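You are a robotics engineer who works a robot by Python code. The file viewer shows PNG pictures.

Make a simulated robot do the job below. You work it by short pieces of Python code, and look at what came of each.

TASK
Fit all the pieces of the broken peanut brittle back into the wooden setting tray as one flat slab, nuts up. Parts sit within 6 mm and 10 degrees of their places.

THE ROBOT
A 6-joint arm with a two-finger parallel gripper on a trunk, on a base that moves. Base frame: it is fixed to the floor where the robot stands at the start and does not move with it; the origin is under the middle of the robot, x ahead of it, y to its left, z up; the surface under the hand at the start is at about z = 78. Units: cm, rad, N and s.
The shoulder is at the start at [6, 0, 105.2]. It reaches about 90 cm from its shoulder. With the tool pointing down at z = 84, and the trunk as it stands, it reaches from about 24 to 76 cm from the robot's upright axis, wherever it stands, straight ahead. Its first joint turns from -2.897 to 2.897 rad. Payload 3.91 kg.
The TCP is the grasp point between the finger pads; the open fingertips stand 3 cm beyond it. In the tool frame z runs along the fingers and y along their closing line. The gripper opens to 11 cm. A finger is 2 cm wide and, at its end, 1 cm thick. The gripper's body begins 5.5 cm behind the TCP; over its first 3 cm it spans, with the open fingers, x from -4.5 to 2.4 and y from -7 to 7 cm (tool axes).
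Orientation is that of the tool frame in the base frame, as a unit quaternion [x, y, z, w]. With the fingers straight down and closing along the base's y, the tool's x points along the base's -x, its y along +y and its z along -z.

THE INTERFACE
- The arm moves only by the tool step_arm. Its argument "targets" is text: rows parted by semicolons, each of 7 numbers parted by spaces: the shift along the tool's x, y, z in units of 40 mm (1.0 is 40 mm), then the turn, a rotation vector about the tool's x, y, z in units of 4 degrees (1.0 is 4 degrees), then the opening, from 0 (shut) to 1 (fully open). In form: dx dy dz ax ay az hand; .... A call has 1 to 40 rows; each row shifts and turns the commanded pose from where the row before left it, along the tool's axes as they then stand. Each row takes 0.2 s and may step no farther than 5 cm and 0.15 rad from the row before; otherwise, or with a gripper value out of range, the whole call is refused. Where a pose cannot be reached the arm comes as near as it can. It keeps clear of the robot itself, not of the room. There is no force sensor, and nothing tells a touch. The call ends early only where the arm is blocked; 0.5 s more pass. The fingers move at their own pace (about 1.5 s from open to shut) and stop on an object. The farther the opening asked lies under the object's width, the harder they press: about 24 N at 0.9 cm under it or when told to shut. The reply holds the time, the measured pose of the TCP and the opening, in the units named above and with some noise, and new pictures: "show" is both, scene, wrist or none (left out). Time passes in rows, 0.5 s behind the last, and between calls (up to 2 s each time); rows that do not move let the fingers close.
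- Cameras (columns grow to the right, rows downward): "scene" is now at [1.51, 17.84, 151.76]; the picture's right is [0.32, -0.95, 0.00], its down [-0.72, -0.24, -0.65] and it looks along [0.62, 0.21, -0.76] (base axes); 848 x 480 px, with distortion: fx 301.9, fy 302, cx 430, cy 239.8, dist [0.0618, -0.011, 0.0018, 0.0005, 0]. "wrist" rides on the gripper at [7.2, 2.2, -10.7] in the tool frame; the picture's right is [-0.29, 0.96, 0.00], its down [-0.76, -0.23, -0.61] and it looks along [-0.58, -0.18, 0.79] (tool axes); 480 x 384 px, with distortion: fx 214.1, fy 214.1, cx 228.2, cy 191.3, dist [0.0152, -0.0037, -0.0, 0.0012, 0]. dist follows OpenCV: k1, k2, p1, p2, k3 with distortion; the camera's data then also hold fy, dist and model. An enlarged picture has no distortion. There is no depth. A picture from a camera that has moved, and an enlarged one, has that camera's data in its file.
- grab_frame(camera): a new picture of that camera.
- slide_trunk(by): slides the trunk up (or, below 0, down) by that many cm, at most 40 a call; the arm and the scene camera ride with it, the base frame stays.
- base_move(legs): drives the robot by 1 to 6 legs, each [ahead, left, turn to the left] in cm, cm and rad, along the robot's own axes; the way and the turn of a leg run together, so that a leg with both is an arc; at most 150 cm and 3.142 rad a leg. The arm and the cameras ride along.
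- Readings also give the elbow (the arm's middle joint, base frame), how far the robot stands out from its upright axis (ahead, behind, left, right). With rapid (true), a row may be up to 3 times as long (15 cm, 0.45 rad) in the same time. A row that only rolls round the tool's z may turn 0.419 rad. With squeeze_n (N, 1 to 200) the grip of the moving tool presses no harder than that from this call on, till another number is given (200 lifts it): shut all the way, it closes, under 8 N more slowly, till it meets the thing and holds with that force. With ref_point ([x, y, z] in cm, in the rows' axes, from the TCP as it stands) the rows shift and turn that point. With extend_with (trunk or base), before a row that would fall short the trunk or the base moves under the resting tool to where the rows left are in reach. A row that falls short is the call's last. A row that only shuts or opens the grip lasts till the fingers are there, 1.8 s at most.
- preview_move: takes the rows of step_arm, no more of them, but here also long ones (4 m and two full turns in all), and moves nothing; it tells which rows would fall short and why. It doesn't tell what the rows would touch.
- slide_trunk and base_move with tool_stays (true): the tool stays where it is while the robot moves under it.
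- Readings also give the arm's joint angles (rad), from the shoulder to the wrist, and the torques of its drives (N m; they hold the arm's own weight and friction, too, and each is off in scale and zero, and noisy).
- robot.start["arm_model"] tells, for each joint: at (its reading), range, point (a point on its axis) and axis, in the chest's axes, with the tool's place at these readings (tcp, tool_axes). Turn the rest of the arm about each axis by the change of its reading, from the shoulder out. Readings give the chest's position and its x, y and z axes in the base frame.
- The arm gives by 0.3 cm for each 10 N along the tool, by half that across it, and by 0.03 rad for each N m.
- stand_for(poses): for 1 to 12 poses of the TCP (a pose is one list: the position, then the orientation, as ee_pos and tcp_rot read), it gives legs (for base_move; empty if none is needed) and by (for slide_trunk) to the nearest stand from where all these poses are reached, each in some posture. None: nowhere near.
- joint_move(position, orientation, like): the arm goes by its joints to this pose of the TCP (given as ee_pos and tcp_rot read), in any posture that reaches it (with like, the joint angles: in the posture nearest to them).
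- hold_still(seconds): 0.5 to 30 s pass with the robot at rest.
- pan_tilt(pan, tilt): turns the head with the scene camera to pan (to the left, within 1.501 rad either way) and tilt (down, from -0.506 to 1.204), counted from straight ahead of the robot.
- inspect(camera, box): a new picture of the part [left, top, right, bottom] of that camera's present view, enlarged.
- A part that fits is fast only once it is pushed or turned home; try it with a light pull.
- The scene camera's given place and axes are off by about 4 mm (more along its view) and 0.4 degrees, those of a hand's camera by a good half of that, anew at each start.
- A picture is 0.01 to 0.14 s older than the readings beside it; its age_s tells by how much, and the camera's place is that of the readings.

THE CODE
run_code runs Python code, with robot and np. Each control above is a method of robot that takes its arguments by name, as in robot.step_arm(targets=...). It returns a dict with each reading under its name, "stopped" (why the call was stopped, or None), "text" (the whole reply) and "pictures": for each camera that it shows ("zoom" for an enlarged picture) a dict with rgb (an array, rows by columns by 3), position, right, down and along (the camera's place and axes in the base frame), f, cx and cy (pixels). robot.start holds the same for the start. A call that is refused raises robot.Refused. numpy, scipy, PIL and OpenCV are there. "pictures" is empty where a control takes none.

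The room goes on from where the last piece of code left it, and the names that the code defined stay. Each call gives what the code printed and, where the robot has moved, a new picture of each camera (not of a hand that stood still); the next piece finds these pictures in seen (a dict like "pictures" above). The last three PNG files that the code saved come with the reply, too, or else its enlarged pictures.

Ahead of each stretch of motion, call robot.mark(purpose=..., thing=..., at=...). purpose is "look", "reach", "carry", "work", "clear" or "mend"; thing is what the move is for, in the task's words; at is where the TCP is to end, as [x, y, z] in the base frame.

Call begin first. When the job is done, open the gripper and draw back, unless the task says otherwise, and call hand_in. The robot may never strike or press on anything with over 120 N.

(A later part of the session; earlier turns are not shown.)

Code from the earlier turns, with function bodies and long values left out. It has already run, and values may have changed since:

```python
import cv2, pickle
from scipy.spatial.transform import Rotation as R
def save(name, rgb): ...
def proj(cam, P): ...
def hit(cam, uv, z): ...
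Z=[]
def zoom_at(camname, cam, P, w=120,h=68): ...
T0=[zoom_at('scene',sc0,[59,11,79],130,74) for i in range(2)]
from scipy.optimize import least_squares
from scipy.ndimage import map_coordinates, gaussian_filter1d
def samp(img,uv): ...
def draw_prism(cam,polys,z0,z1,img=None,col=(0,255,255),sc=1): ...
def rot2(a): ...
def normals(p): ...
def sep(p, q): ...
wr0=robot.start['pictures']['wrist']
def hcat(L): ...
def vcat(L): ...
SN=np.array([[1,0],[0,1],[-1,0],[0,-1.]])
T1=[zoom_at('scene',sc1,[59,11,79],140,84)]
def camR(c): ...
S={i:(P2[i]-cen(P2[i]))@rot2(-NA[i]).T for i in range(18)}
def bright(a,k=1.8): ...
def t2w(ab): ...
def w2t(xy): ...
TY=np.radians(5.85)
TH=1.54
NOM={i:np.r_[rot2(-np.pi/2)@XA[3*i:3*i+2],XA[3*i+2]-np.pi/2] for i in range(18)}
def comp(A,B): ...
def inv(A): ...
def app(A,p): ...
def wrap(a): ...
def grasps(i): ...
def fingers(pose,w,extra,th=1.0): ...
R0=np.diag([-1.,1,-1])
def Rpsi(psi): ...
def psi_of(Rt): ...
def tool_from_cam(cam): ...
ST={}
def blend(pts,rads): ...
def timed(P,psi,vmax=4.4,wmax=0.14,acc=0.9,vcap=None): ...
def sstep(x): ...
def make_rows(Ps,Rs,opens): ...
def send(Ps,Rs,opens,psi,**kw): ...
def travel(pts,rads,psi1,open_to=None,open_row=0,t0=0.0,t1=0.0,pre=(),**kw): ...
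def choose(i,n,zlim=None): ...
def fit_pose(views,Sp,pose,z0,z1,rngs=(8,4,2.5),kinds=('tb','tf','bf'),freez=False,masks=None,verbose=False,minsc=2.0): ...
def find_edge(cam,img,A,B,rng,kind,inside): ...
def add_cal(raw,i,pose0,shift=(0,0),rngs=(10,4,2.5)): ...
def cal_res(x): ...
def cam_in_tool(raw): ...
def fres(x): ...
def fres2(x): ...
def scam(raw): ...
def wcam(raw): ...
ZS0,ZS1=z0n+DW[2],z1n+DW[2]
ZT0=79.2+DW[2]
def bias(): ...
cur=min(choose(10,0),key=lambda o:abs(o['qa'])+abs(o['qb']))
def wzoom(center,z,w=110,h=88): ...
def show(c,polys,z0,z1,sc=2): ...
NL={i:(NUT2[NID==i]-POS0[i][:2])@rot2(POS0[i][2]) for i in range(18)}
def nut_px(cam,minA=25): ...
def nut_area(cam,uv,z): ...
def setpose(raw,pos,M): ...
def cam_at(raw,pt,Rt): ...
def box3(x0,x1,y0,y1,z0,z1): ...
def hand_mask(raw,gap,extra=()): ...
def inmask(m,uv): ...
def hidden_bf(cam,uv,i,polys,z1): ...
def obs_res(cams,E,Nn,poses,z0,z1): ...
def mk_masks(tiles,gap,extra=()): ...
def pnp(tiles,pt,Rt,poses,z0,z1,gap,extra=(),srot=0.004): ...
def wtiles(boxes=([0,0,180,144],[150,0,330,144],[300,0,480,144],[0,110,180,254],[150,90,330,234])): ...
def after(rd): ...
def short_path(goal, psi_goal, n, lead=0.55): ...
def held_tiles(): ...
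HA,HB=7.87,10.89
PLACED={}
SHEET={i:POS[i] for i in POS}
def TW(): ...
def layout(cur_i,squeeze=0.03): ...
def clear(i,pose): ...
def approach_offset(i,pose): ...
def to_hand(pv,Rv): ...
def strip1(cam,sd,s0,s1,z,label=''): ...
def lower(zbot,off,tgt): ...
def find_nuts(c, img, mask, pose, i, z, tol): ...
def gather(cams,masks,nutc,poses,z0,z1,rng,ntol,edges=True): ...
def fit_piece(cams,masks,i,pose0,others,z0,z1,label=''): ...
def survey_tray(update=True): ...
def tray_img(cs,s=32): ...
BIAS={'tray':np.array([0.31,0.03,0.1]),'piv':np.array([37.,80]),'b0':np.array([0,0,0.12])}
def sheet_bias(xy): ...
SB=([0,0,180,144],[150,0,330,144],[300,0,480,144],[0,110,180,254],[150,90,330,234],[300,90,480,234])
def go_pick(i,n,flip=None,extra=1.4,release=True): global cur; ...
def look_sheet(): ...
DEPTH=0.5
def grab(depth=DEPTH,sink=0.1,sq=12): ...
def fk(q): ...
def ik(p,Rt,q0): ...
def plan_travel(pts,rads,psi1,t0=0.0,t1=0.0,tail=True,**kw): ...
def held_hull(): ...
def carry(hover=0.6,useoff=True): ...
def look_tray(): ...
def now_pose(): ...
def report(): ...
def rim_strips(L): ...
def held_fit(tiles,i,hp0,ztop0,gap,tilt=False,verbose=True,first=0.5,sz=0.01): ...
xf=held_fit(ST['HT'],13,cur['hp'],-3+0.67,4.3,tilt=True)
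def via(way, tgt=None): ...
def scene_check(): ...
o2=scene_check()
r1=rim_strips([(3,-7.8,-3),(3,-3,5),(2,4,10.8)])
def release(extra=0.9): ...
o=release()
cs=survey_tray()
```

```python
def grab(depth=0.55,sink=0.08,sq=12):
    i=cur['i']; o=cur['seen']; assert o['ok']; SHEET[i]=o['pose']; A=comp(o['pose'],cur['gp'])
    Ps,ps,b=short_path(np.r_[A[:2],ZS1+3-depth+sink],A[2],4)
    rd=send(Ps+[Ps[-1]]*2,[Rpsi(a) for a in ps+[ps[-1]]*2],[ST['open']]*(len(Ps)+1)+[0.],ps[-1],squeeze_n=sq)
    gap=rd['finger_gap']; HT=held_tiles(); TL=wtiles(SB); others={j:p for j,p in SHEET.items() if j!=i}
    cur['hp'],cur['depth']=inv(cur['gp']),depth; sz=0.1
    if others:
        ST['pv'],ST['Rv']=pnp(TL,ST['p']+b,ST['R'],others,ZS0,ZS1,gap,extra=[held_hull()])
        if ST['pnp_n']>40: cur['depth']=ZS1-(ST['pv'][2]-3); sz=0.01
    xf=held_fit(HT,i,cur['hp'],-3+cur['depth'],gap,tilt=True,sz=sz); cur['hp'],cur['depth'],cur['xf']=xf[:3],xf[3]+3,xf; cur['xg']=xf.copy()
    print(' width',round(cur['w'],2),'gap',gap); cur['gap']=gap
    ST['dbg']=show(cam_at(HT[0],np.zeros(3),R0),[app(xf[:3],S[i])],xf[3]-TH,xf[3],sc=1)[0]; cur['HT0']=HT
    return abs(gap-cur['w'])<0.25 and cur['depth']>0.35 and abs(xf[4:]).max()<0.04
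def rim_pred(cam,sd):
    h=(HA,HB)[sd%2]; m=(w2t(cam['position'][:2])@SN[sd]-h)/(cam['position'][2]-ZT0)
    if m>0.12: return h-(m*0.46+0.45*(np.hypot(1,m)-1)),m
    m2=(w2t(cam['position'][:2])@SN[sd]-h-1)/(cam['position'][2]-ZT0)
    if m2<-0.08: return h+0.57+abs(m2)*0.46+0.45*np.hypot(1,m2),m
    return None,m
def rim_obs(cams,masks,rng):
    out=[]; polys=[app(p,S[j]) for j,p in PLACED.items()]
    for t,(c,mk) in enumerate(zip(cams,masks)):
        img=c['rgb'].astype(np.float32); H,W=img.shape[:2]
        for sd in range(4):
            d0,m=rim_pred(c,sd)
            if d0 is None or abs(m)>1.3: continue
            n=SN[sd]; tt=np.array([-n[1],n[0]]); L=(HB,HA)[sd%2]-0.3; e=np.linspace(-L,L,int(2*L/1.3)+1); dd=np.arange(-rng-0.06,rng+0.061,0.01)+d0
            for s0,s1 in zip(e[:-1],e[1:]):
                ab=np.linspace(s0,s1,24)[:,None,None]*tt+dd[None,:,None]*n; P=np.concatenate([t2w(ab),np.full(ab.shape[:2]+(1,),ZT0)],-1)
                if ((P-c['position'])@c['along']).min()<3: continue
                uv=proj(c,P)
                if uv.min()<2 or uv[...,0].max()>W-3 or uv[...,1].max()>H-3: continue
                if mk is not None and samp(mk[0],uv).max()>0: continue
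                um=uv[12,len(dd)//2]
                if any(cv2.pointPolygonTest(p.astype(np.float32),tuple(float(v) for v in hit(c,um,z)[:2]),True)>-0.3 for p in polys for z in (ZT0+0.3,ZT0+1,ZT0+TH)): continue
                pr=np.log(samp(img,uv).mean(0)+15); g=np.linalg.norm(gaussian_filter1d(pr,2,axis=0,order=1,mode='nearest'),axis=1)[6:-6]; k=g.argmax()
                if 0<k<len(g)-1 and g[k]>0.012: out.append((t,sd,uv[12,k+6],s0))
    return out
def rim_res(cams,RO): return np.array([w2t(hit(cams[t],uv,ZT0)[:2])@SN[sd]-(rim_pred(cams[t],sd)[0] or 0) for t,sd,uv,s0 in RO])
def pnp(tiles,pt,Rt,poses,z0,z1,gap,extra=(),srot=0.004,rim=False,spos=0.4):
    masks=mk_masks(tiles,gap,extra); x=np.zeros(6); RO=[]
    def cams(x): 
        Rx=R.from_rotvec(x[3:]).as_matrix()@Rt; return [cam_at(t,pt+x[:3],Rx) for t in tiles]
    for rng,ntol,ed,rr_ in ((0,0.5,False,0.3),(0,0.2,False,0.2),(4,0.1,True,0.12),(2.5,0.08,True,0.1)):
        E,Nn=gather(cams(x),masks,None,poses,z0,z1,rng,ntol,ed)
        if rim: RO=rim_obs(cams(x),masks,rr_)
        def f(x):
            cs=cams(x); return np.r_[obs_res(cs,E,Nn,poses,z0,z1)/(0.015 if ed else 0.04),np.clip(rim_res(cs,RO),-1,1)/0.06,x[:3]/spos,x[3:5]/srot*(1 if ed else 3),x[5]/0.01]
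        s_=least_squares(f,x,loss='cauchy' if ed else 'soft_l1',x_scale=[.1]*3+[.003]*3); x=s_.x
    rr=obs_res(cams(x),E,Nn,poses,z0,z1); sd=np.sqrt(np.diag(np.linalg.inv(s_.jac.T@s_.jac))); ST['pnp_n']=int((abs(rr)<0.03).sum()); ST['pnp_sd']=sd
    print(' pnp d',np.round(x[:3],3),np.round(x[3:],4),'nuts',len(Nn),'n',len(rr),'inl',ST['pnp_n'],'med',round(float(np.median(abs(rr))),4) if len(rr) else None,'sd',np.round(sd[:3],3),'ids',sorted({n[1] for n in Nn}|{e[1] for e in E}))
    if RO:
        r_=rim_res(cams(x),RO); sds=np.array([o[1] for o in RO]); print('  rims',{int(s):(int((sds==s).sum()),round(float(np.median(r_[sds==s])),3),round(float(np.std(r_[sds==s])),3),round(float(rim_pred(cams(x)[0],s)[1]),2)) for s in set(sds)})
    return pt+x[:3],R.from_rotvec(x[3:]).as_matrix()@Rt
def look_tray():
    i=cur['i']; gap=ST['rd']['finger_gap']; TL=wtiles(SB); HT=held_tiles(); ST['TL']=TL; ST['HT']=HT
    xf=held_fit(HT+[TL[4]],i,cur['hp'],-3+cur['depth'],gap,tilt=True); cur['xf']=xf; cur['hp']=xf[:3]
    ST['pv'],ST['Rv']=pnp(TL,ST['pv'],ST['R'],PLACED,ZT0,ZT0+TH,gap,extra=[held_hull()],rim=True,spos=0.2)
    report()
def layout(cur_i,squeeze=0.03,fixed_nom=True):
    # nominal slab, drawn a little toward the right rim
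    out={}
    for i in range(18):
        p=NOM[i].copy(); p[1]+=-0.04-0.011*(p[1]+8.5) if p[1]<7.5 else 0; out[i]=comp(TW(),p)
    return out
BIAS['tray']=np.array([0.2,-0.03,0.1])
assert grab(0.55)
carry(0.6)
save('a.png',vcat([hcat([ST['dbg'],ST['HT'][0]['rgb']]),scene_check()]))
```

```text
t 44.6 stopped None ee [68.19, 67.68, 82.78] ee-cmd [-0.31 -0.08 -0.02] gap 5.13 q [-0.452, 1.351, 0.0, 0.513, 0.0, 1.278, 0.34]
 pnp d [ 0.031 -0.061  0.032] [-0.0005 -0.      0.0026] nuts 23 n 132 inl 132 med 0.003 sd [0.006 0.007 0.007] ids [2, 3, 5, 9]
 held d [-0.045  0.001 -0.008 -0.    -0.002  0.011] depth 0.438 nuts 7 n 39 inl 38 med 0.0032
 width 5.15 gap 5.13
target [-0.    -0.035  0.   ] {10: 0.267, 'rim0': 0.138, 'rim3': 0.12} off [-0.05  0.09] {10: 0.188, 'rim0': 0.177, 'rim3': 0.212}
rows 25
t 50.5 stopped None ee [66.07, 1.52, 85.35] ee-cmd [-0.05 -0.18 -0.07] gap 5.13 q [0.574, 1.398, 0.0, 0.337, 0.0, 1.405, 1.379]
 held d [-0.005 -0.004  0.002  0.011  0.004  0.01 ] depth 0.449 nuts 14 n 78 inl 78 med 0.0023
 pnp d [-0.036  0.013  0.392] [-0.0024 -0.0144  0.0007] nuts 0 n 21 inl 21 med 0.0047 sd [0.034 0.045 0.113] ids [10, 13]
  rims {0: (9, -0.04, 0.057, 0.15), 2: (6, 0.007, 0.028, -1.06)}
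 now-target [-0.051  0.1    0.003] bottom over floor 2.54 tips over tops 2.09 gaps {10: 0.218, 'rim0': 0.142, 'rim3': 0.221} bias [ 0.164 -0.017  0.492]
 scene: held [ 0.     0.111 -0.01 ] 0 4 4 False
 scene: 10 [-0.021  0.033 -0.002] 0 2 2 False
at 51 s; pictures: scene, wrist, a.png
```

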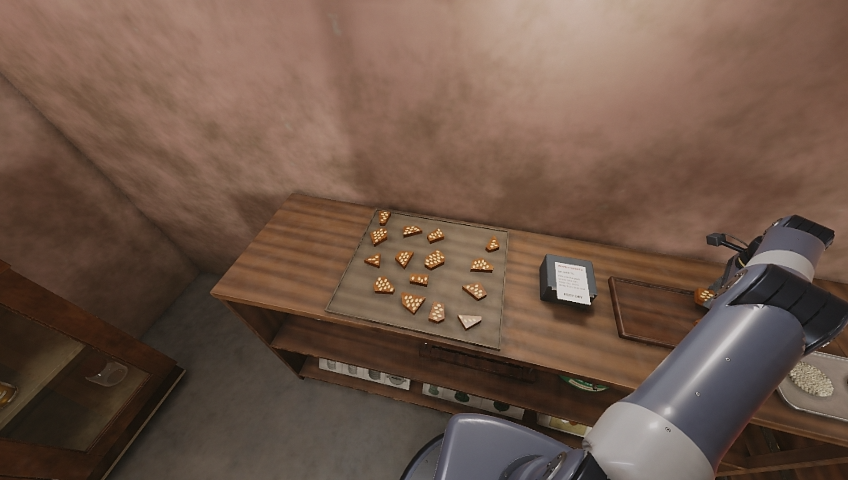

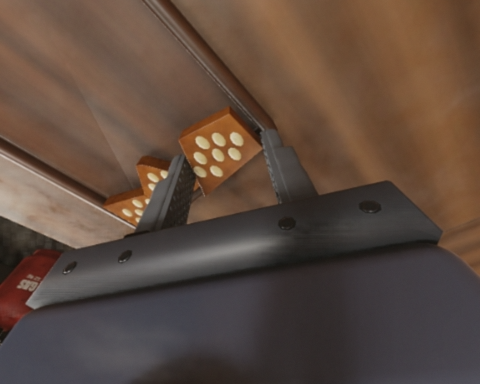

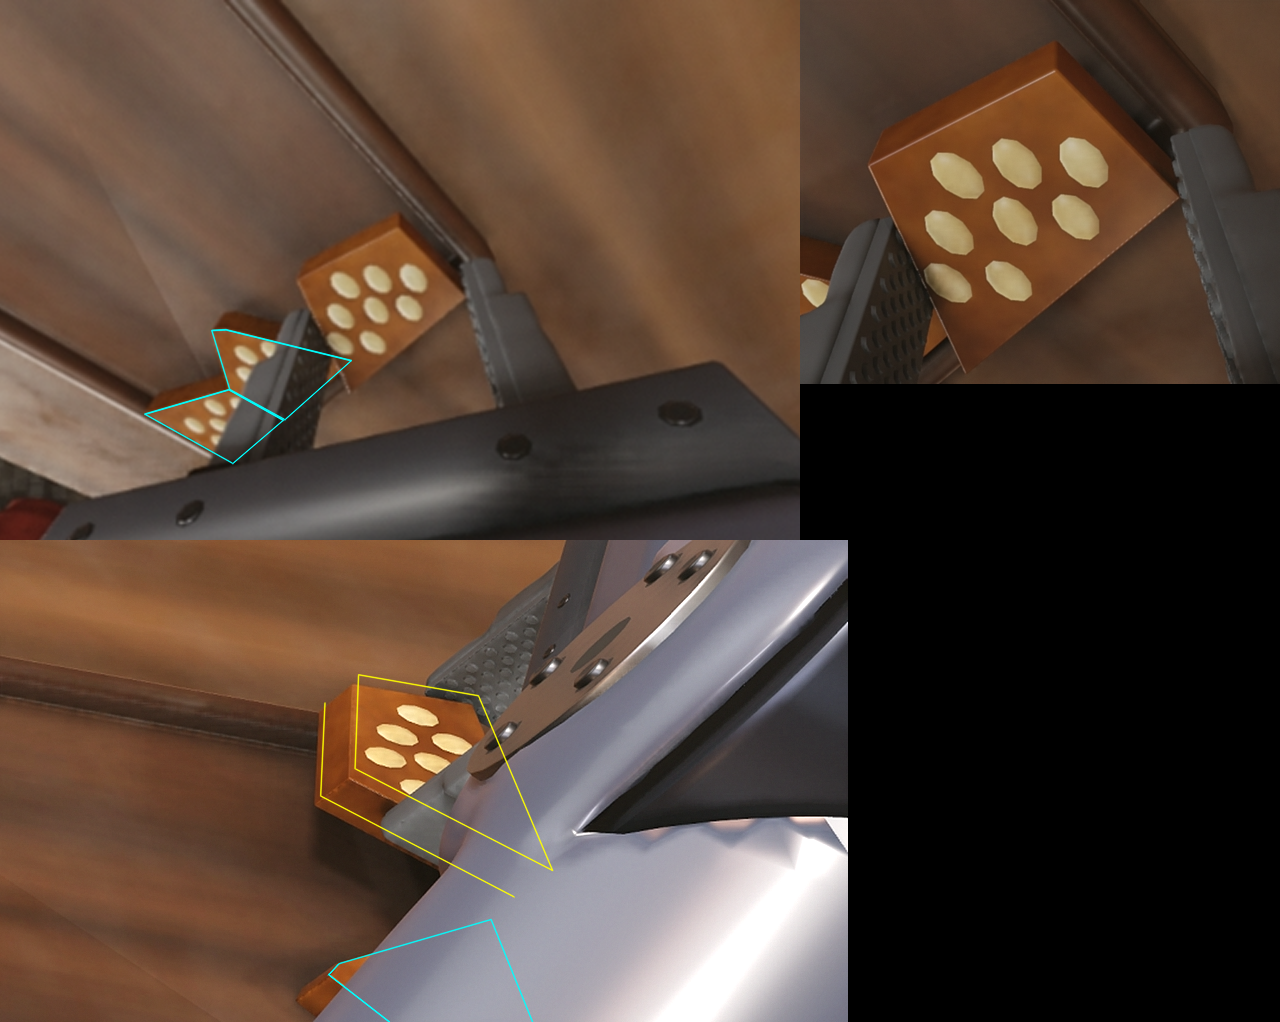

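```python
def rim_pred(cam,sd):
    h=(HA,HB)[sd%2]; m=(w2t(cam['position'][:2])@SN[sd]-h)/(cam['position'][2]-ZT0)
    if m>0.25: return h-(m*0.46+0.45*(np.hypot(1,m)-1)),m
    m2=(w2t(cam['position'][:2])@SN[sd]-h-1)/(cam['position'][2]-ZT0)
    if m2<0: return h+0.57+abs(m2)*0.46+0.45*np.hypot(1,m2),m
    return h+1.02+0.85*m2+0.5*m2*m2,m
def cam_in_piece(c,pv,Rv,xf):
    # a world camera in the (tilted) hand frame in which the held piece is level
    Mh=Rv@R0; Rx=R.from_rotvec([xf[4],xf[5],0]).as_matrix(); piv=np.array([0,0,xf[3]])
    return setpose(c,piv+Rx.T@(Mh.T@(c['position']-pv)-piv),Rx.T@Mh.T@camR(c))
def orange_inside(c,M,p,z0,z1):
    out=[]; n=normals(p)
    for m in M:
        z=z0 if m[1]=='bf' else z1; q=hit(c,m[2],z); q[:2]-=n[m[0]]*0.12; u=proj(c,q); col=samp(c['rgb'],u[None,None])[0,0].astype(float)
        if col[0]>1.45*col[2] and col[0]>1.3*col[1]: out.append(m)
    return out
def pnp(tiles,pt,Rt,poses,z0,z1,gap,extra=(),srot=0.004,rim=False,spos=0.4,scn=None):
    masks=mk_masks(tiles,gap,extra); x=np.zeros(6); RO=[]; Es=Ns=[]
    def pose(x): return pt+x[:3],R.from_rotvec(x[3:]).as_matrix()@Rt
    def cams(x): p_,R_=pose(x); return [cam_at(t,p_,R_) for t in tiles]
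    if scn is not None: xf=cur['xf']; hp={cur['i']:xf[:3]}; hz=(xf[3]-TH,xf[3])
    for rng,ntol,ed,rr_ in ((0,0.5,False,0.25),(0,0.25,False,0.2),(7,0.15,True,0.15),(4,0.1,True,0.12),(2.5,0.08,True,0.1)):
        E,Nn=gather(cams(x),masks,None,poses,z0,z1,rng,ntol,ed) if poses else ([],[])
        if rim: RO=rim_obs(cams(x),masks,rr_)
        if scn is not None:
            c=cam_in_piece(scn,*pose(x),xf); Es,Ns=gather([c],[None],None,hp,*hz,min(rng,4),ntol,ed)
            Es=[(t,j,orange_inside(c,M,app(hp[j],S[j]),*hz)) for t,j,M in Es]; Es=[e for e in Es if e[2]]
        def f(x):
            cs=cams(x); sg=0.015 if ed else 0.04
            rs=obs_res([cam_in_piece(scn,*pose(x),xf)],Es,Ns,hp,*hz)/(sg*2) if scn is not None else []
            return np.r_[obs_res(cs,E,Nn,poses,z0,z1)/sg,rs,np.clip(rim_res(cs,RO),-1,1)/0.06,np.tile(np.r_[x[:3]/spos,x[3:5]/srot*(1 if ed else 3),x[5]/0.01]/6,36)]
        s_=least_squares(f,x,loss='cauchy' if rng and rng<5 else 'soft_l1',x_scale=[.1]*3+[.003]*3); x=s_.x
    rr=obs_res(cams(x),E,Nn,poses,z0,z1); sd=np.sqrt(np.diag(np.linalg.inv(s_.jac.T@s_.jac))); ST['pnp_n']=int((abs(rr)<0.03).sum()); ST['pnp_sd']=sd; ST['pnp_all']=len(rr)
    print(' pnp d',np.round(x[:3],3),np.round(x[3:],4),'nuts',len(Nn),'n',len(rr),'inl',ST['pnp_n'],'med',round(float(np.median(abs(rr))),4) if len(rr) else None,'sd',np.round(sd[:3],3),'ids',sorted({n[1] for n in Nn}|{e[1] for e in E}))
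    if scn is not None:
        rs=obs_res([cam_in_piece(scn,*pose(x),xf)],Es,Ns,hp,*hz); print('  scene nuts',len(Ns),'n',len(rs),'med',round(float(np.median(abs(rs))),3) if len(rs) else None)
    if RO:
        r_=rim_res(cams(x),RO); sds=np.array([o[1] for o in RO]); print('  rims',{int(s):(int((sds==s).sum()),round(float(np.median(r_[sds==s])),3),round(float(np.std(r_[sds==s])),3),round(float(rim_pred(cams(x)[0],s)[1]),2)) for s in set(sds)})
    return pose(x)
def look_tray():
    i=cur['i']; gap=ST['rd']['finger_gap']; TL=wtiles(SB); HT=held_tiles(); ST['TL']=TL; ST['HT']=HT
    xf=held_fit(HT+[TL[4]],i,cur['hp'],-3+cur['depth'],gap,tilt=True); cur['xf']=xf; cur['hp']=xf[:3]
    sc=robot.grab_frame(camera='scene')['pictures']['scene']; zz=scam(zoom_at('scene',sc,np.r_[cur['tgt'][:2],ZT0+1.5],90,54))
    ST['pv'],ST['Rv']=pnp(TL,ST['pv'],ST['R'],PLACED,ZT0,ZT0+TH,gap,extra=[held_hull()],rim=True,spos=0.15,scn=zz)
    report(); (top,zt_),(bot,zb_)=now_pose()
    o2=draw_prism(zz,[app(top,S[i])],zb_,zt_,img=bright(zz['rgb'],1.3),col=(255,255,0)); o2=draw_prism(zz,[app(p,S[j]) for j,p in PLACED.items()],ZT0+TH-.001,ZT0+TH,img=o2)
    ST['dbg']=hcat([ST['dbg'],o2[:,130:720]])
ST['pv']=ST['p']+BIAS['tray']
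look_tray()
save('a.png',vcat([rim_strips([(0,-10.5,-6),(0,-6,0),(3,-3,3),(2,0,6)]),ST['dbg']]))
```

```text
held d [ 0.     0.    -0.001  0.009  0.003  0.009] depth 0.447 nuts 14 n 78 inl 78 med 0.0023
 pnp d [-0.128  0.028  0.067] [-0.0049 -0.0008  0.0044] nuts 0 n 21 inl 21 med 0.0054 sd [0.018 0.019 0.015] ids [10, 13]
  scene nuts 3 n 24 med 0.009
  rims {2: (6, 0.047, 0.022, -1.09)}
 now-target [-0.179  0.108  0.006] bottom over floor 2.22 tips over tops 1.77 gaps {10: 0.087, 'rim0': 0.287, 'rim3': 0.228} bias [ 0.072 -0.002  0.167]
at 51 s; pictures: a.png
```

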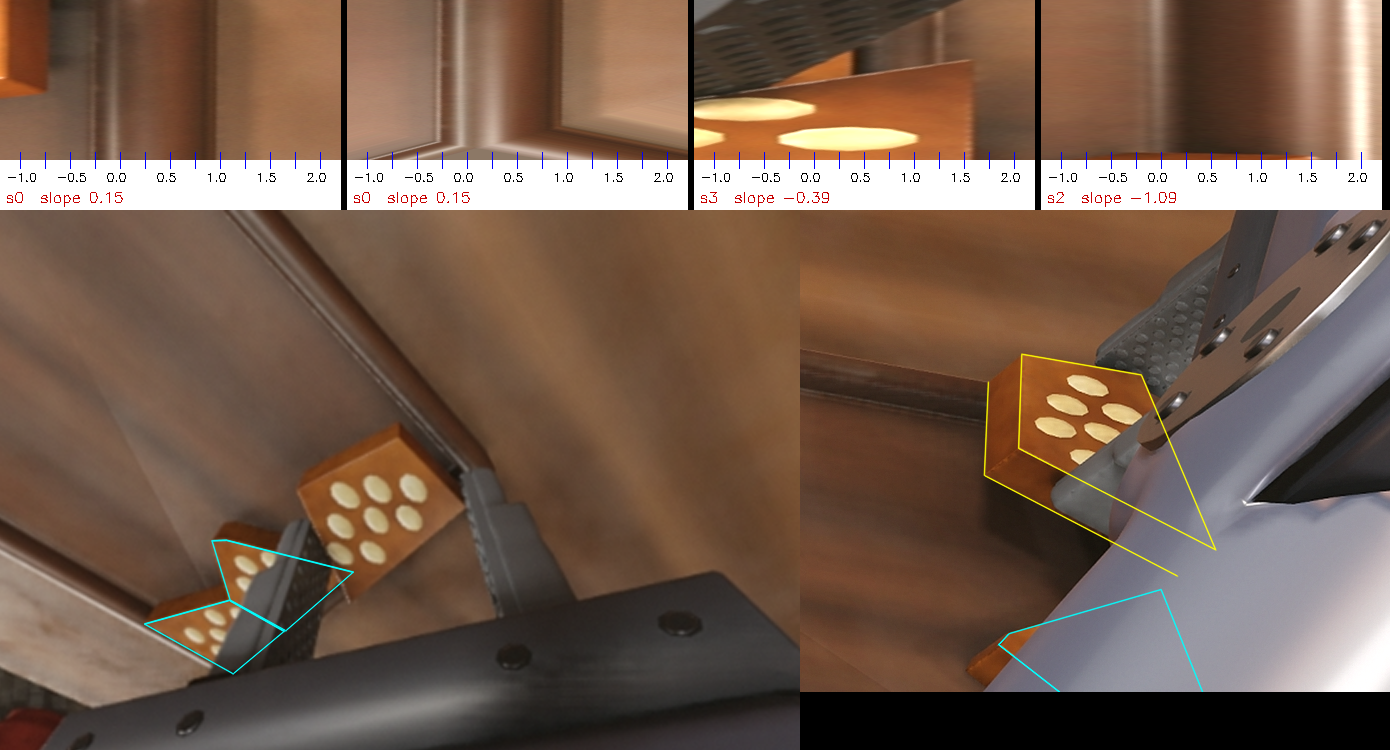

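```python
def diag_prof(c,z,s0=-9,s1=9):
    a=np.array([-7.6,-10.6]); t=-a/np.linalg.norm(a); n=np.array([t[1],-t[0]]); dd=np.arange(-0.8,0.801,0.01); ss=np.linspace(s0,s1,300)
    ab=ss[:,None,None]*t+dd[None,:,None]*n; P=np.concatenate([t2w(ab),np.full(ab.shape[:2]+(1,),z)],-1); uv=proj(c,P)
    im=samp(c['rgb'].astype(np.float32),uv); H,W=c['rgb'].shape[:2]; ok=(uv.min((1,2))>0)&(uv[...,0].max(1)<W)&(uv[...,1].max(1)<H)
    if ok.sum()<30: return None
    g=gaussian_filter1d(im[ok].mean((0,2)),3,order=1); k=10+abs(g[10:-10]).argmax()
    cp=w2t(c['position'][:2])-t*(s0+s1)/2
    return round(dd[k],3),round(float(g[k]),3),'slope',round(float(cp@n/(c['position'][2]-z)),3)
for name,c in (('sc0',scam(Z[4])),('sc0b',scam(T0[0])),('sc1',scam(T1[0])),('sc2',cs[0])):
    print(name,[diag_prof(c,ZT0,a,b) for a,b in ((-9,-3),(-3,3),(3,9))])
for t in ST['TL']:
    c=cam_at(t,ST['pv'],ST['Rv']); print('w',[diag_prof(c,ZT0,a,b) for a,b in ((-5,-2),(-2,2),(2,5))])
w2=robot.inspect(camera='wrist',box=[20,150,130,238])['pictures']['zoom']; w3=robot.inspect(camera='wrist',box=[195,60,305,148])['pictures']['zoom']
save('a.png',hcat([cv2.resize(bright(w['rgb'],1.4),None,fx=1.5,fy=1.5) for w in (w2,w3)]))
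```

```text
sc0 [(np.float64(-0.11), 1.588, 'slope', -0.745), (np.float64(-0.11), 1.382, 'slope', -0.745), (np.float64(-0.1), 0.948, 'slope', -0.745)]
sc0b [(np.float64(-0.13), 1.438, 'slope', -0.745), (np.float64(-0.12), 1.248, 'slope', -0.745), (np.float64(-0.11), 0.839, 'slope', -0.745)]
sc1 [(np.float64(-0.13), 0.731, 'slope', -0.975), (np.float64(-0.12), 0.503, 'slope', -0.975), (np.float64(-0.11), 0.267, 'slope', -0.975)]
sc2 [(np.float64(-0.12), 0.723, 'slope', -0.974), (np.float64(-0.11), 0.532, 'slope', -0.974), (np.float64(-0.1), 0.27, 'slope', -0.974)]
w [(np.float64(-0.07), 1.514, 'slope', 0.656), (np.float64(-0.07), 0.847, 'slope', 0.656), (np.float64(0.02), -0.113, 'slope', 0.656)]
w [None, None, None]
w [None, None, None]
w [(np.float64(-0.07), 1.488, 'slope', 0.656), (np.float64(-0.07), 1.227, 'slope', 0.656), None]
w [None, None, None]
w [None, None, None]
at 51 s; pictures: a.png
```

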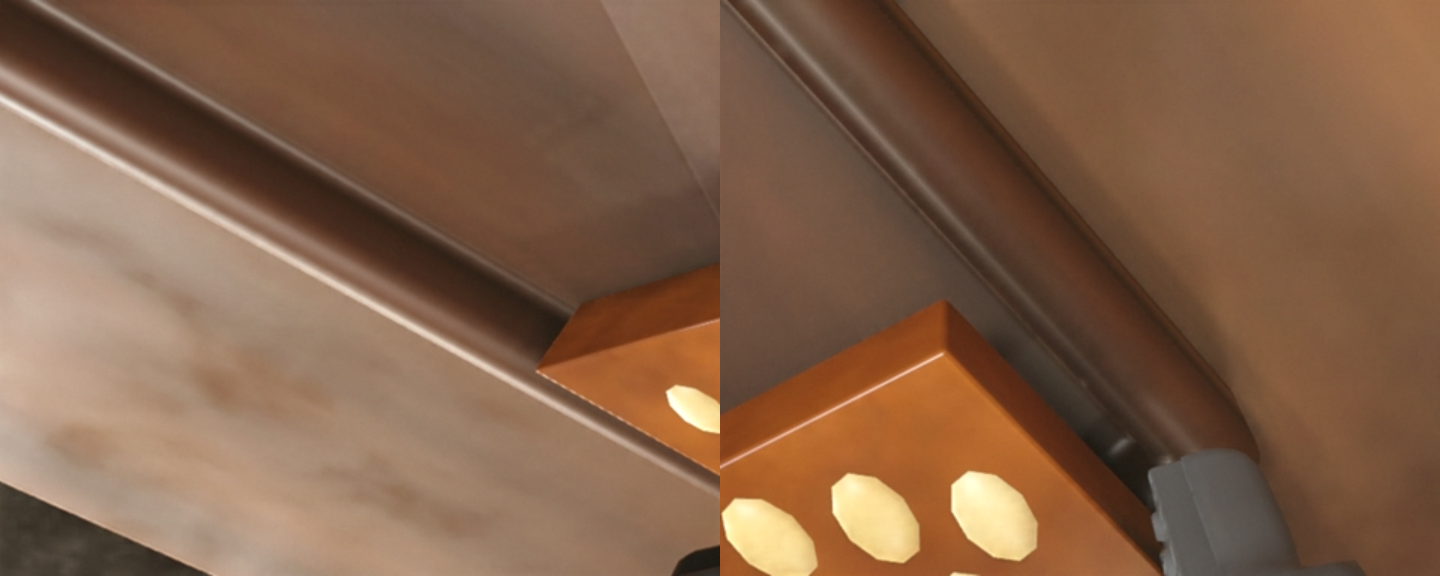

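```python
TC=t2w([-0.07,0.03]); HA,HB=7.86,10.88; DZ=-0.05
scp=cs[0]['position']
for j in PLACED:
    P=np.r_[PLACED[j][:2],ZT0+TH]; d=P-scp; PLACED[j]=np.r_[(P+d*DZ/d[2])[:2],PLACED[j][2]]
ZT0+=DZ
def gm(m): return m*0.66+0.3*(np.hypot(1,m)-1)
def rim_pred(cam,sd):
    h=(HA,HB)[sd%2]; m=(w2t(cam['position'][:2])@SN[sd]-h)/(cam['position'][2]-ZT0)
    if m>0.12: return h-gm(m),m
    m2=(w2t(cam['position'][:2])@SN[sd]-h-1)/(cam['position'][2]-ZT0)
    if m2<-0.8: return None,m
    if m2<0: return h+1.0+gm(-m2),m
    return h+1.0+0.85*m2+0.5*m2*m2,m
print({j:np.round(comp(inv(TW()),PLACED[j])-NOM[j],3) for j in PLACED})
cur['tgt']=layout(4)[4]
look_tray()
save('a.png',vcat([rim_strips([(0,-10.5,-6),(0,-6,0),(3,-3,3),(2,0,6)]),ST['dbg']]))
```

```text
{10: array([0.117, 0.016, 0.003]), 13: array([ 0.207,  0.076, -0.014])}
 held d [-0.     0.     0.     0.01   0.004  0.009] depth 0.448 nuts 14 n 78 inl 78 med 0.0024
 pnp d [ 0.055 -0.052 -0.055] [-0.0015  0.0005  0.0046] nuts 0 n 21 inl 21 med 0.0047 sd [0.016 0.02  0.015] ids [10, 13]
  scene nuts 3 n 24 med 0.008
  rims {0: (7, -0.029, 0.012, 0.16)}
 now-target [-0.055  0.042  0.006] bottom over floor 2.21 tips over tops 1.76 gaps {10: 0.098, 'rim0': 0.16, 'rim3': 0.145} bias [ 0.127 -0.053  0.113]
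at 51 s; pictures: a.png
```

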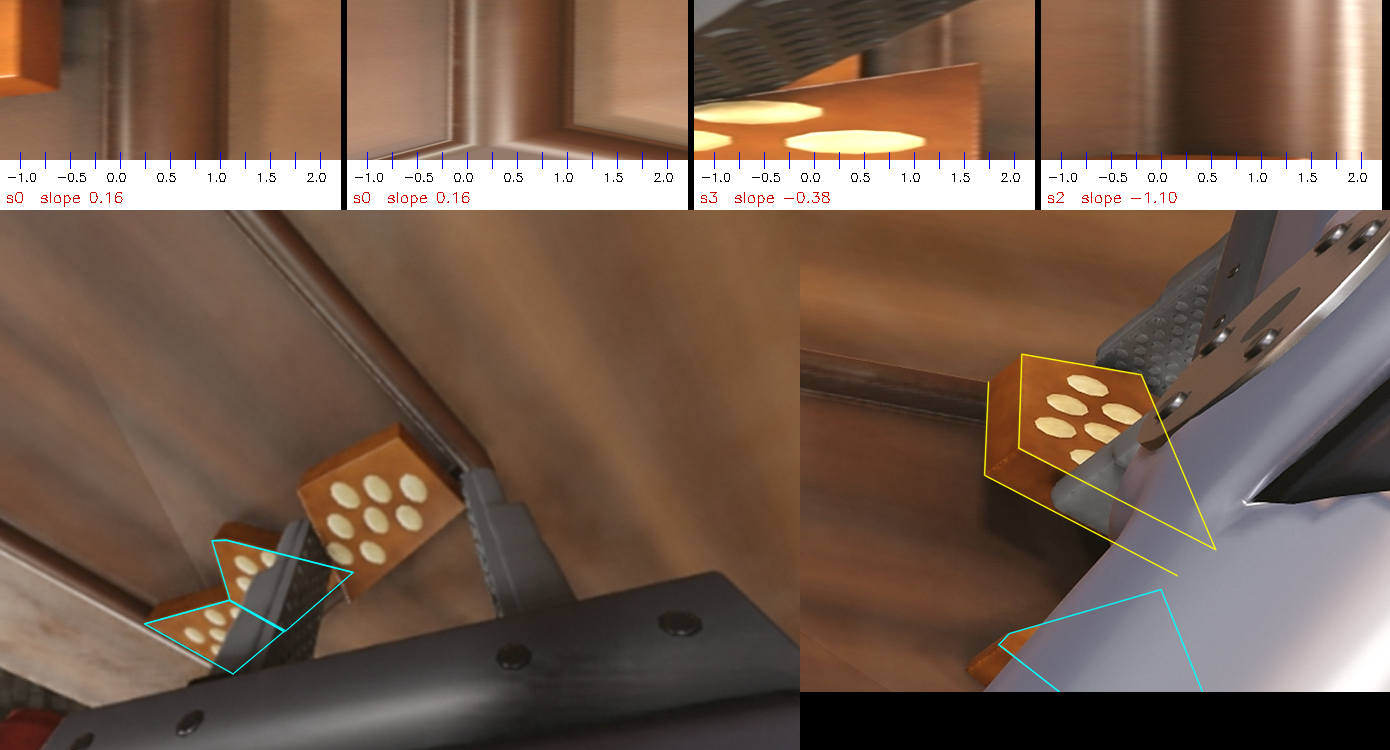

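```python
via([(-0.01,0.12,2.1),(0.0,0.17,1.8),(0.0,0.17,1.35),(-0.02,0.17,0.8),(-0.02,0.12,0.3),(0,0.04,0.12),(0,0,0.1)])
look_tray(); save('a.png',ST['dbg'])
```

```text
shift [ 0.047 -0.048 -2.114] -0.0062
t 52.1 stopped None ee [66.1, 1.67, 83.33] ee-cmd [-0.07  0.02  0.03] gap 5.13 q [0.576, 1.433, 0.0, 0.323, 0.0, 1.384, 1.388]
 held d [-0.004  0.002 -0.001  0.025  0.001  0.006] depth 0.463 nuts 14 n 77 inl 77 med 0.0018
 pnp d [-0.02   0.082  0.085] [-0.0014 -0.0003  0.0033] nuts 0 n 17 inl 17 med 0.0045 sd [0.016 0.018 0.014] ids [10, 13]
  scene nuts 3 n 22 med 0.004
  rims {0: (4, 0.076, 0.059, 0.19), 3: (5, -0.049, 0.039, -0.44)}
 now-target [-0.019  0.081 -0.002] bottom over floor 0.2 tips over tops -0.26 gaps {10: 0.118, 'rim0': 0.13, 'rim3': 0.194} bias [0.107 0.029 0.198]
at 52 s; pictures: scene, wrist, a.png
```

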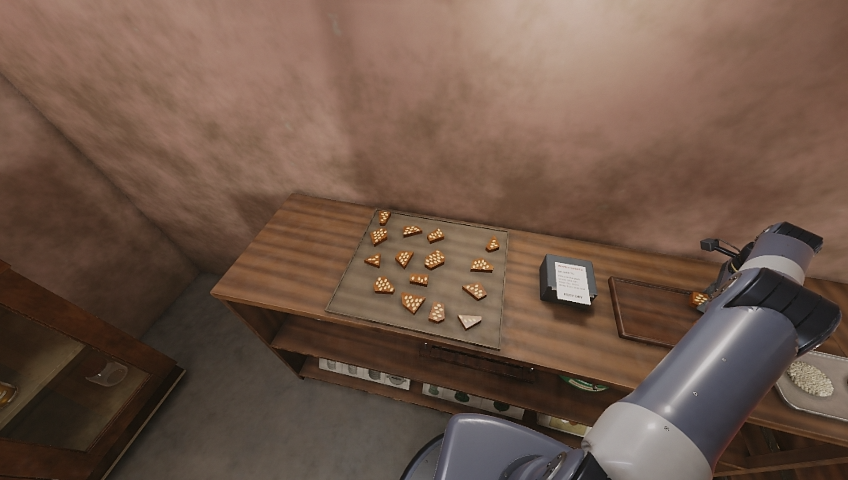

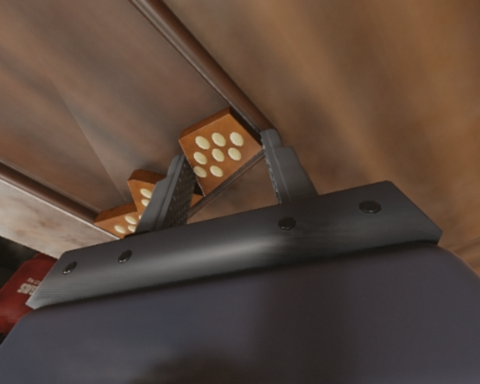

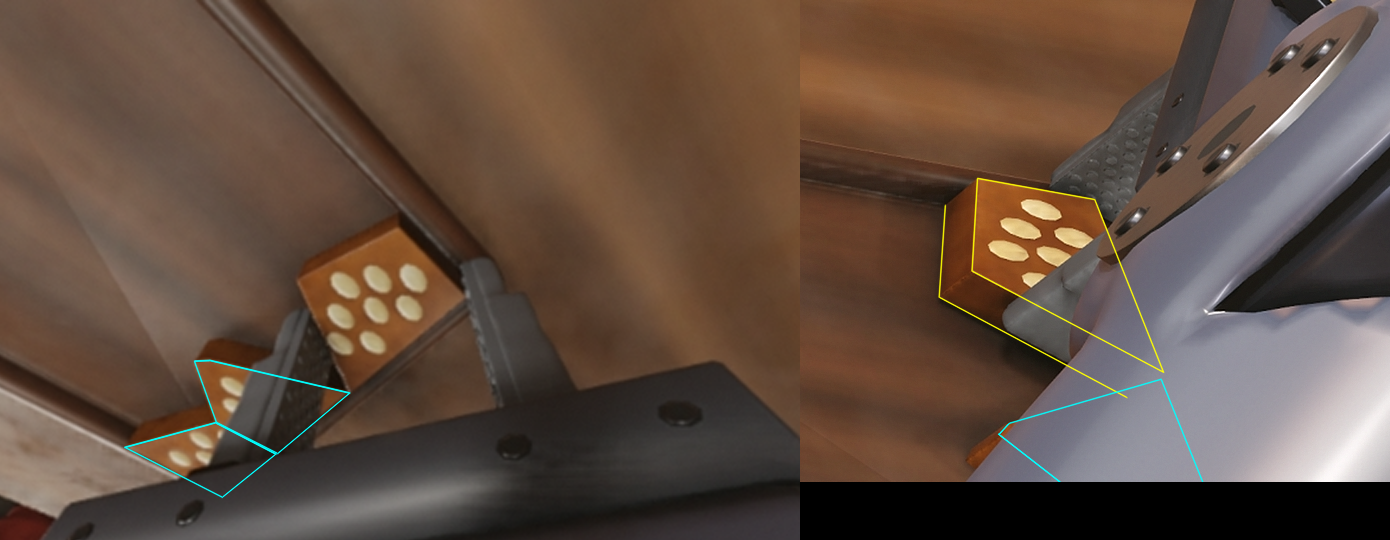

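```python
def release(extra=0.9,seat=None):
    i=cur['i']; Ps=[];ps=[]; p0=ST['p'].copy(); psi=ST['psi']
    if seat is not None:
        (top,zt_),(bot,zb_)=now_pose(); now=(top+bot)/2; tgt=cur['tgt']; dpsi=wrap(tgt[2]-now[2]); arm=ST['pv'][:2]-now[:2]
        d=np.r_[tgt[:2]+rot2(dpsi)@arm-ST['pv'][:2],ZT0+seat-zb_]; print(' seat',np.round(d,3),round(dpsi,4)); psi+=dpsi
        Ps=[p0+d]*2; ST['pv']=ST['pv']+d; ST['Rv']=R.from_rotvec([0,0,dpsi]).as_matrix()@ST['Rv']
    else: robot.mark(purpose='clear',thing='peanut brittle piece',at=[float(v) for v in ST['p']+[0,0,3]])
    op=[0.]*len(Ps)+[(cur['w']+extra)/11]; Ps=Ps+[Ps[-1] if Ps else p0]
    rd=send(Ps,[Rpsi(psi)]*len(Ps),op,psi)
    (top,zt_),_=now_pose(); TL=wtiles(SB)+held_tiles(); cams=[cam_at(t,ST['pv'],ST['Rv']) for t in TL]
    o=fit_piece(cams,mk_masks(TL,rd['finger_gap']),i,top,PLACED,ZT0,ZT0+TH); print(' after release',np.round(o['pose']-top,3),o['nuts'],o['n'],o['inl'],o['ok'])
    PLACED[i]=o['pose'] if o['ok'] else top; BIAS['tray']=ST['pv']-ST['p']; BIAS['tray'][2]=0.13
    ST['dbg']=TL[-1]['rgb']; return o
def vis_score(o):
    if not PLACED: return 0
    pt=np.r_[o['B'][:2],ZT0+2*TH+3]; Rt=Rpsi(o['B'][2]); q=app(inv(o['gp']),S[o['i']]); ex=np.concatenate([np.c_[-q[:,0],q[:,1],np.full(len(q),z)] for z in (2.5,4.05)])
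    m=cv2.dilate(hand_mask(wr0,o['w'],[ex]),np.ones((9,9),np.uint8)); c=cam_at(wr0,pt,Rt)
    pts=np.concatenate([app(p,NL[j]) for j,p in PLACED.items()]); uv=proj(c,np.c_[pts,np.full(len(pts),ZT0+TH)])
    return sum(1 for u in uv if not inmask(m,u) and u[1]<230)
def opts(i,n):
    os_=choose(i,n)
    for o in os_: o['vis']=vis_score(o); print(' option',np.round(o['A'],2),np.round(o['B'],2),'q7',round(o['qa'],2),round(o['qb'],2),'vis',o['vis'],'camwall',round(w2t(o['A'][:2]-9.5*np.array([np.cos(o['A'][2]),np.sin(o['A'][2])]))[0],1))
    return os_
def go_pick(i,n,flip=None,extra=1.4):
    global cur
    os_=opts(i,n)
    cost=lambda o: 0.5*abs(o['A'][2]-ST['psi'])+0.5*abs(o['B'][2]-o['A'][2])+0.2*(abs(o['qa'])+abs(o['qb']))+100*(max(abs(o['qa']),abs(o['qb']))>2.88)-0.3*min(o['vis'],14)+100*(w2t(o['A'][:2]-9.5*np.array([np.cos(o['A'][2]),np.sin(o['A'][2])]))[0]>21.3)
    new=os_[flip] if flip is not None else min(os_,key=cost); A=new['A']; assert cost(new)<50
    goal=np.r_[A[:2],ZS1+3+1.2]-sheet_bias(A[:2]); assert np.linalg.norm(goal[:2]-ST['sh'])<69.3
    Ps,ps=plan_travel([np.r_[ST['p'][:2],91.5],np.r_[goal[:2],91.5],goal],[(6,14),(14,5)],A[2],t0=2.5,t1=2.0)
    cur=new
    robot.mark(purpose='reach',thing='peanut brittle piece',at=[float(v) for v in np.r_[A[:2],ZS1+3-DEPTH]])
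    o2=(cur['w']+extra)/11
    if abs(o2-ST['open'])*11<0.35 and ST['open']*11>cur['w']+0.8: o2=ST['open']
    op=[ST['open'] if k<5 else o2 for k in range(len(Ps))]; print('rows',len(Ps))
    rd=send(Ps,[Rpsi(a) for a in ps],op,A[2])
    look_sheet()
def status(): print({j:np.round(comp(inv(TW()),PLACED[j])-NOM[j],2).tolist() for j in PLACED})
o=release(seat=0.08); assert o['ok']
go_pick(6,0)
cs=survey_tray(); status(); save('a.png',hcat([ST['dbg'][:,100:800],tray_img(cs,26)]))
```

```text
seat [ 0.018 -0.083 -0.12 ] 0.0022
t 53.0 stopped None ee [66.09, 1.56, 83.16] ee-cmd [-0.1  -0.01 -0.02] gap 6.03 q [0.576, 1.438, 0.0, 0.319, 0.0, 1.386, 1.386]
 after release [ 0.014 -0.015  0.002] 16 103 102 True
 option [50.26 89.53  0.38] [62.51  2.44 -3.06] q7 0.51 2.46 vis 11 camwall -10.7
 option [50.26 89.53  3.52] [62.51  2.44  0.09] q7 -2.63 -0.68 vis 16 camwall 7.6
rows 30
t 59.5 stopped None ee [50.08, 89.39, 84.57] ee-cmd [-0.23 -0.12  0.03] gap 6.02 q [-0.887, 1.293, 0.0, 0.579, -0.002, 1.265, 0.51]
 pnp d [0.019 0.025 0.008] [-0.0031 -0.0023 -0.002 ] nuts 27 n 166 inl 166 med 0.0045 sd [0.01  0.006 0.014] ids [1, 3, 6, 7, 8, 11, 12]
 piece 6 [-0.003 -0.002  0.001] 4 45 45 True
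 finger room (np.float64(2.82), 7)
 tray 10 moved [ 0.03  -0.001  0.001] 12 68 67 True
 tray 13 moved [ 0.031 -0.002  0.   ] 11 60 58 True
 tray 4 moved [-0.016 -0.038 -0.004] 16 90 90 True
 gaps 4 {10: 0.123, 'rim0': 0.136, 'rim3': 0.052}
{10: [0.15, 0.01, 0.0], 13: [0.24, 0.07, -0.01], 4: [-0.01, -0.09, -0.0]}
at 59 s; pictures: scene, wrist, a.png
```

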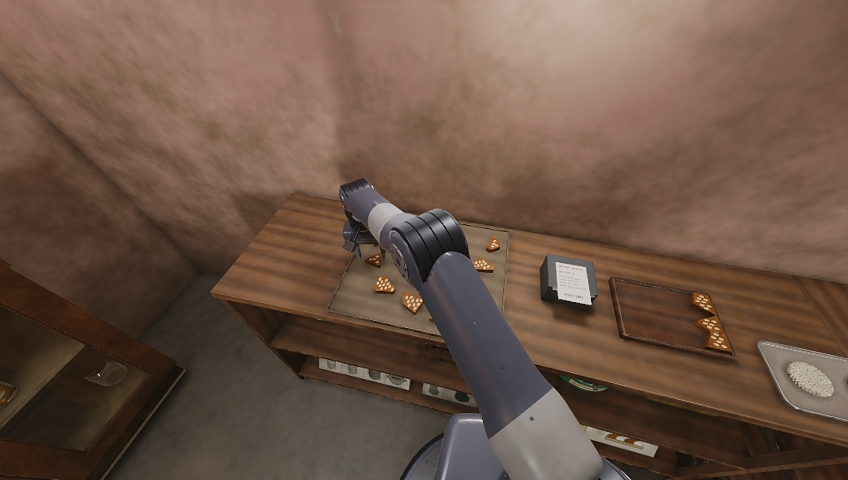

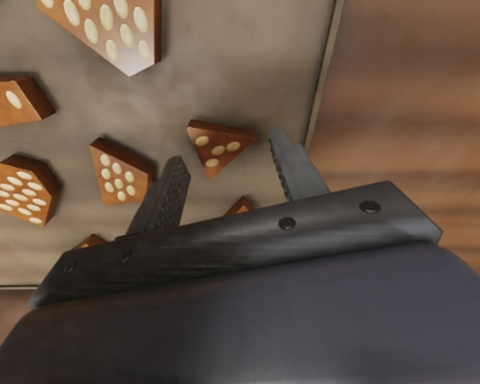

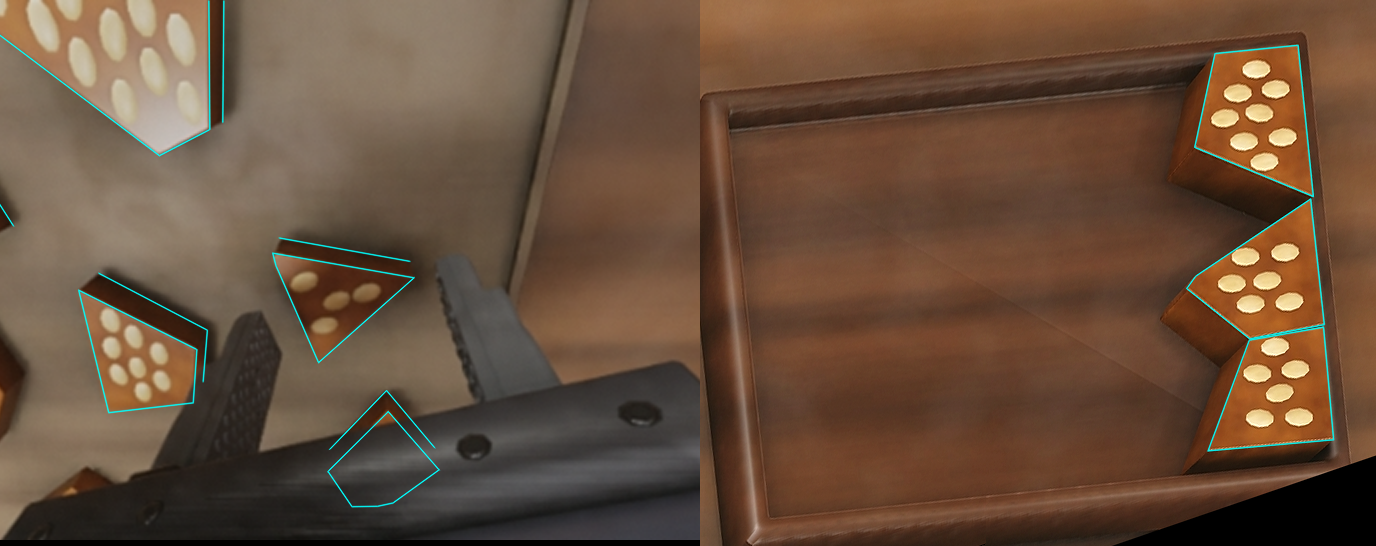

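```python
def approach_offset(i,pose,rmax=0.5,want=0.24):
    best=(-9,np.zeros(3))
    for r_ in np.arange(0,rmax+0.01,0.05):
        for a in (np.arange(0,6.28,0.2) if r_ else [0]):
            d=r_*np.array([np.cos(a),np.sin(a)]); c=min(list(clear(i,pose+np.r_[d,0]).values())+[want])-0.1*r_
            if c>best[0]: best=(c,d)
    return best[1]
def carry(fin=None,hover=0.55,rmax=0.5):
    i=cur['i']; tgt=layout(i)[i] if fin is None else comp(TW(),NOM[i]+np.r_[fin,[0]*(3-len(fin))]); off=approach_offset(i,tgt,rmax)
    print('target',np.round(comp(inv(TW()),tgt)-NOM[i],3),clear(i,tgt),'entry',np.round(off@rot2(TY),2),clear(i,tgt+np.r_[off,0]))
    B=comp(tgt,inv(cur['hp'])); B[2]=cur['B'][2]+wrap(B[2]-cur['B'][2]); cur['tgt'],cur['off']=tgt,off
    goal=np.r_[B[:2]+off,ZT0+TH+hover+TH-cur['depth']+3]-BIAS['tray']
    assert np.linalg.norm(goal[:2]-ST['sh'])<69.3
    robot.mark(purpose='carry',thing='peanut brittle piece',at=[float(v) for v in np.r_[B[:2],ZT0+TH+3.1]])
    rd=travel([np.r_[ST['p'][:2],92.5],np.r_[goal[:2],92.5],goal],[(7.5,16),(13,5)],B[2],t0=3,t1=2.5)
    SHEET.pop(i,None); ST['pv'],ST['Rv']=ST['p']+BIAS['tray'],ST['R']
    look_tray()
def needs_drop(): 
    B=comp(cur['tgt'],inv(cur['hp'])); F=fingers(B,cur['w'],0.5)
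    return any(sep(f,app(p,S[j]))<0.25 for f in F for j,p in PLACED.items())
def insert(hf=None):
    e=cur['off']@rot2(TY); h0=cur['zb']-ZT0
    if hf is None: hf=cur['depth']+0.2 if needs_drop() else max(0.12,cur['depth']-0.42)
    cur['hf']=hf; (top,_),(bot,_)=now_pose(); n0=((top+bot)/2-cur['tgt'])[:2]@rot2(TY); hm=max(hf,0.75)
    way=[(*(n0+0.6*(e-n0)),h0-0.08),(*e,min(h0-0.2,1.85)),(*e,1.5),(*e,1.1),(*(e*0.85),hm),(*(e*0.4),(hm+hf)/2),(*(e*0.08),hf),(0,0,hf)]
    if np.linalg.norm(e)<0.08: way=way[:5]+[(0,0,hf)]
    via(way); look_tray()
assert grab(0.5)
carry(fin=(-0.1,-0.04)); save('a.png',ST['dbg'])
```

```text
t 62.3 stopped None ee [50.21, 89.26, 82.8] ee-cmd [-0.07 -0.22 -0.12] gap 4.57 q [-0.883, 1.321, 0.0, 0.578, -0.002, 1.246, 0.497]
 pnp d [ 0.01  -0.073 -0.064] [-0.006  -0.0007  0.0056] nuts 17 n 94 inl 94 med 0.0046 sd [0.012 0.01  0.019] ids [7, 8, 11, 12]
 held d [-0.024 -0.011 -0.006  0.001  0.004  0.005] depth 0.484 nuts 2 n 23 inl 23 med 0.0023
 width 4.61 gap 4.57
target [-0.1  -0.04  0.  ] {10: -0.109, 4: 0.244, 'rim3': 0.186} entry [0.2 0.4] {10: 0.26, 4: 0.254, 'rim3': 0.587}
rows 34
t 70.2 stopped None ee [62.5, 2.69, 85.36] ee-cmd [ 0.05 -0.08  0.12] gap 4.57 q [0.59, 1.251, 0.0, 0.642, -0.003, 1.246, 2.461]
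 held d [ 0.011 -0.009 -0.004  0.001 -0.001  0.035] depth 0.486 nuts 4 n 39 inl 32 med 0.0054
 pnp d [ 0.262 -0.181  0.018] [0.0014 0.002  0.0014] nuts 14 n 57 inl 52 med 0.0052 sd [0.012 0.016 0.016] ids [4, 10, 13]
  scene nuts 3 n 18 med 0.017
  rims {0: (14, 0.004, 0.011, 0.06), 3: (5, 0.012, 0.008, -0.02)}
 now-target [ 0.407  0.25  -0.003] bottom over floor 2.11 tips over tops 1.62 gaps {10: 0.406, 4: -0.071, 'rim3': 0.396} bias [ 0.369 -0.152  0.148]
at 70 s; pictures: scene, wrist, a.png
```

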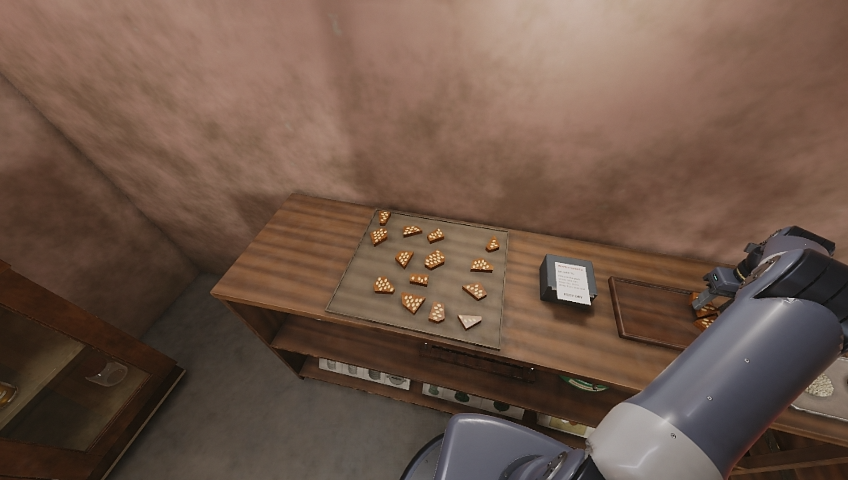

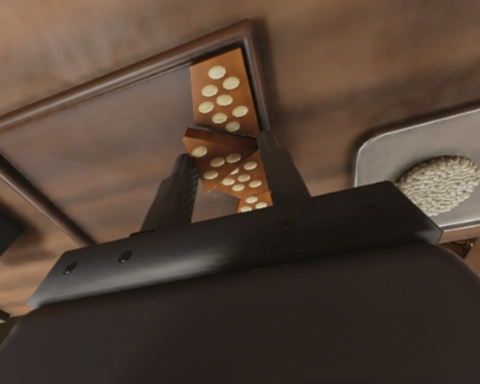

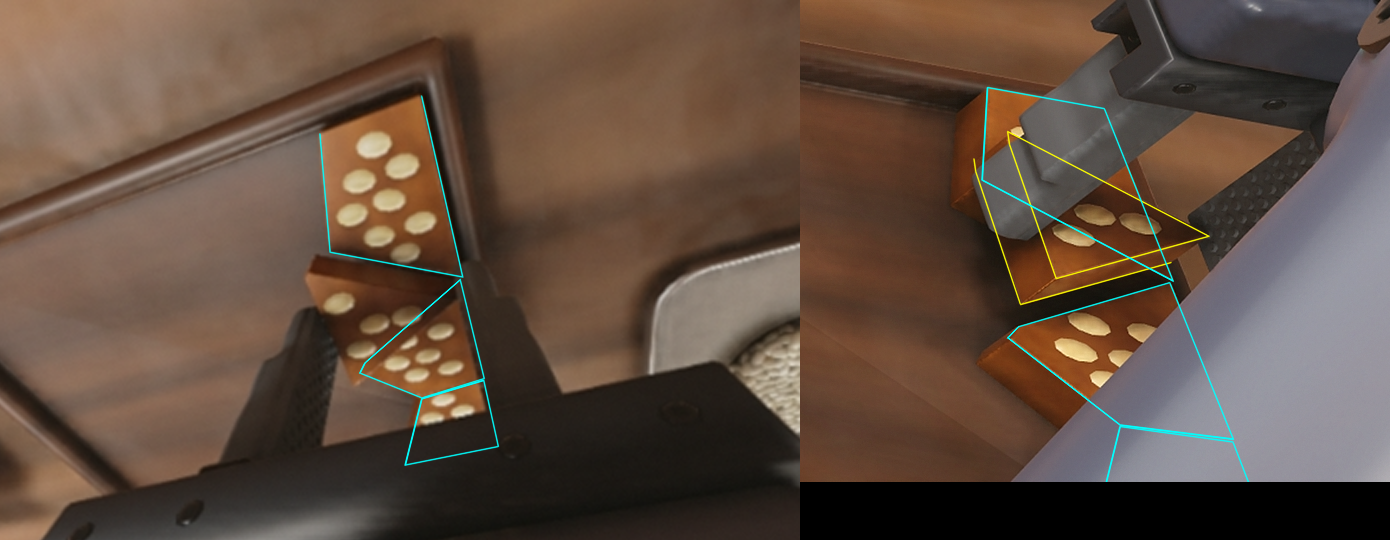

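```python
a_=cur['HT0'][0]; b_=ST['HT'][0]; xg=cur['xg']
o1=show(cam_at(a_,np.zeros(3),R0),[app(xg[:3],S[6])],xg[3]-TH,xg[3],sc=2)[0]; o2=show(cam_at(b_,np.zeros(3),R0),[app(xg[:3],S[6])],xg[3]-TH,xg[3],sc=2)[0]
save('a.png',bright(hcat([o1[150:,100:850],o2[150:,100:850]]),1.5))
```

```text
at 70 s; pictures: a.png
```

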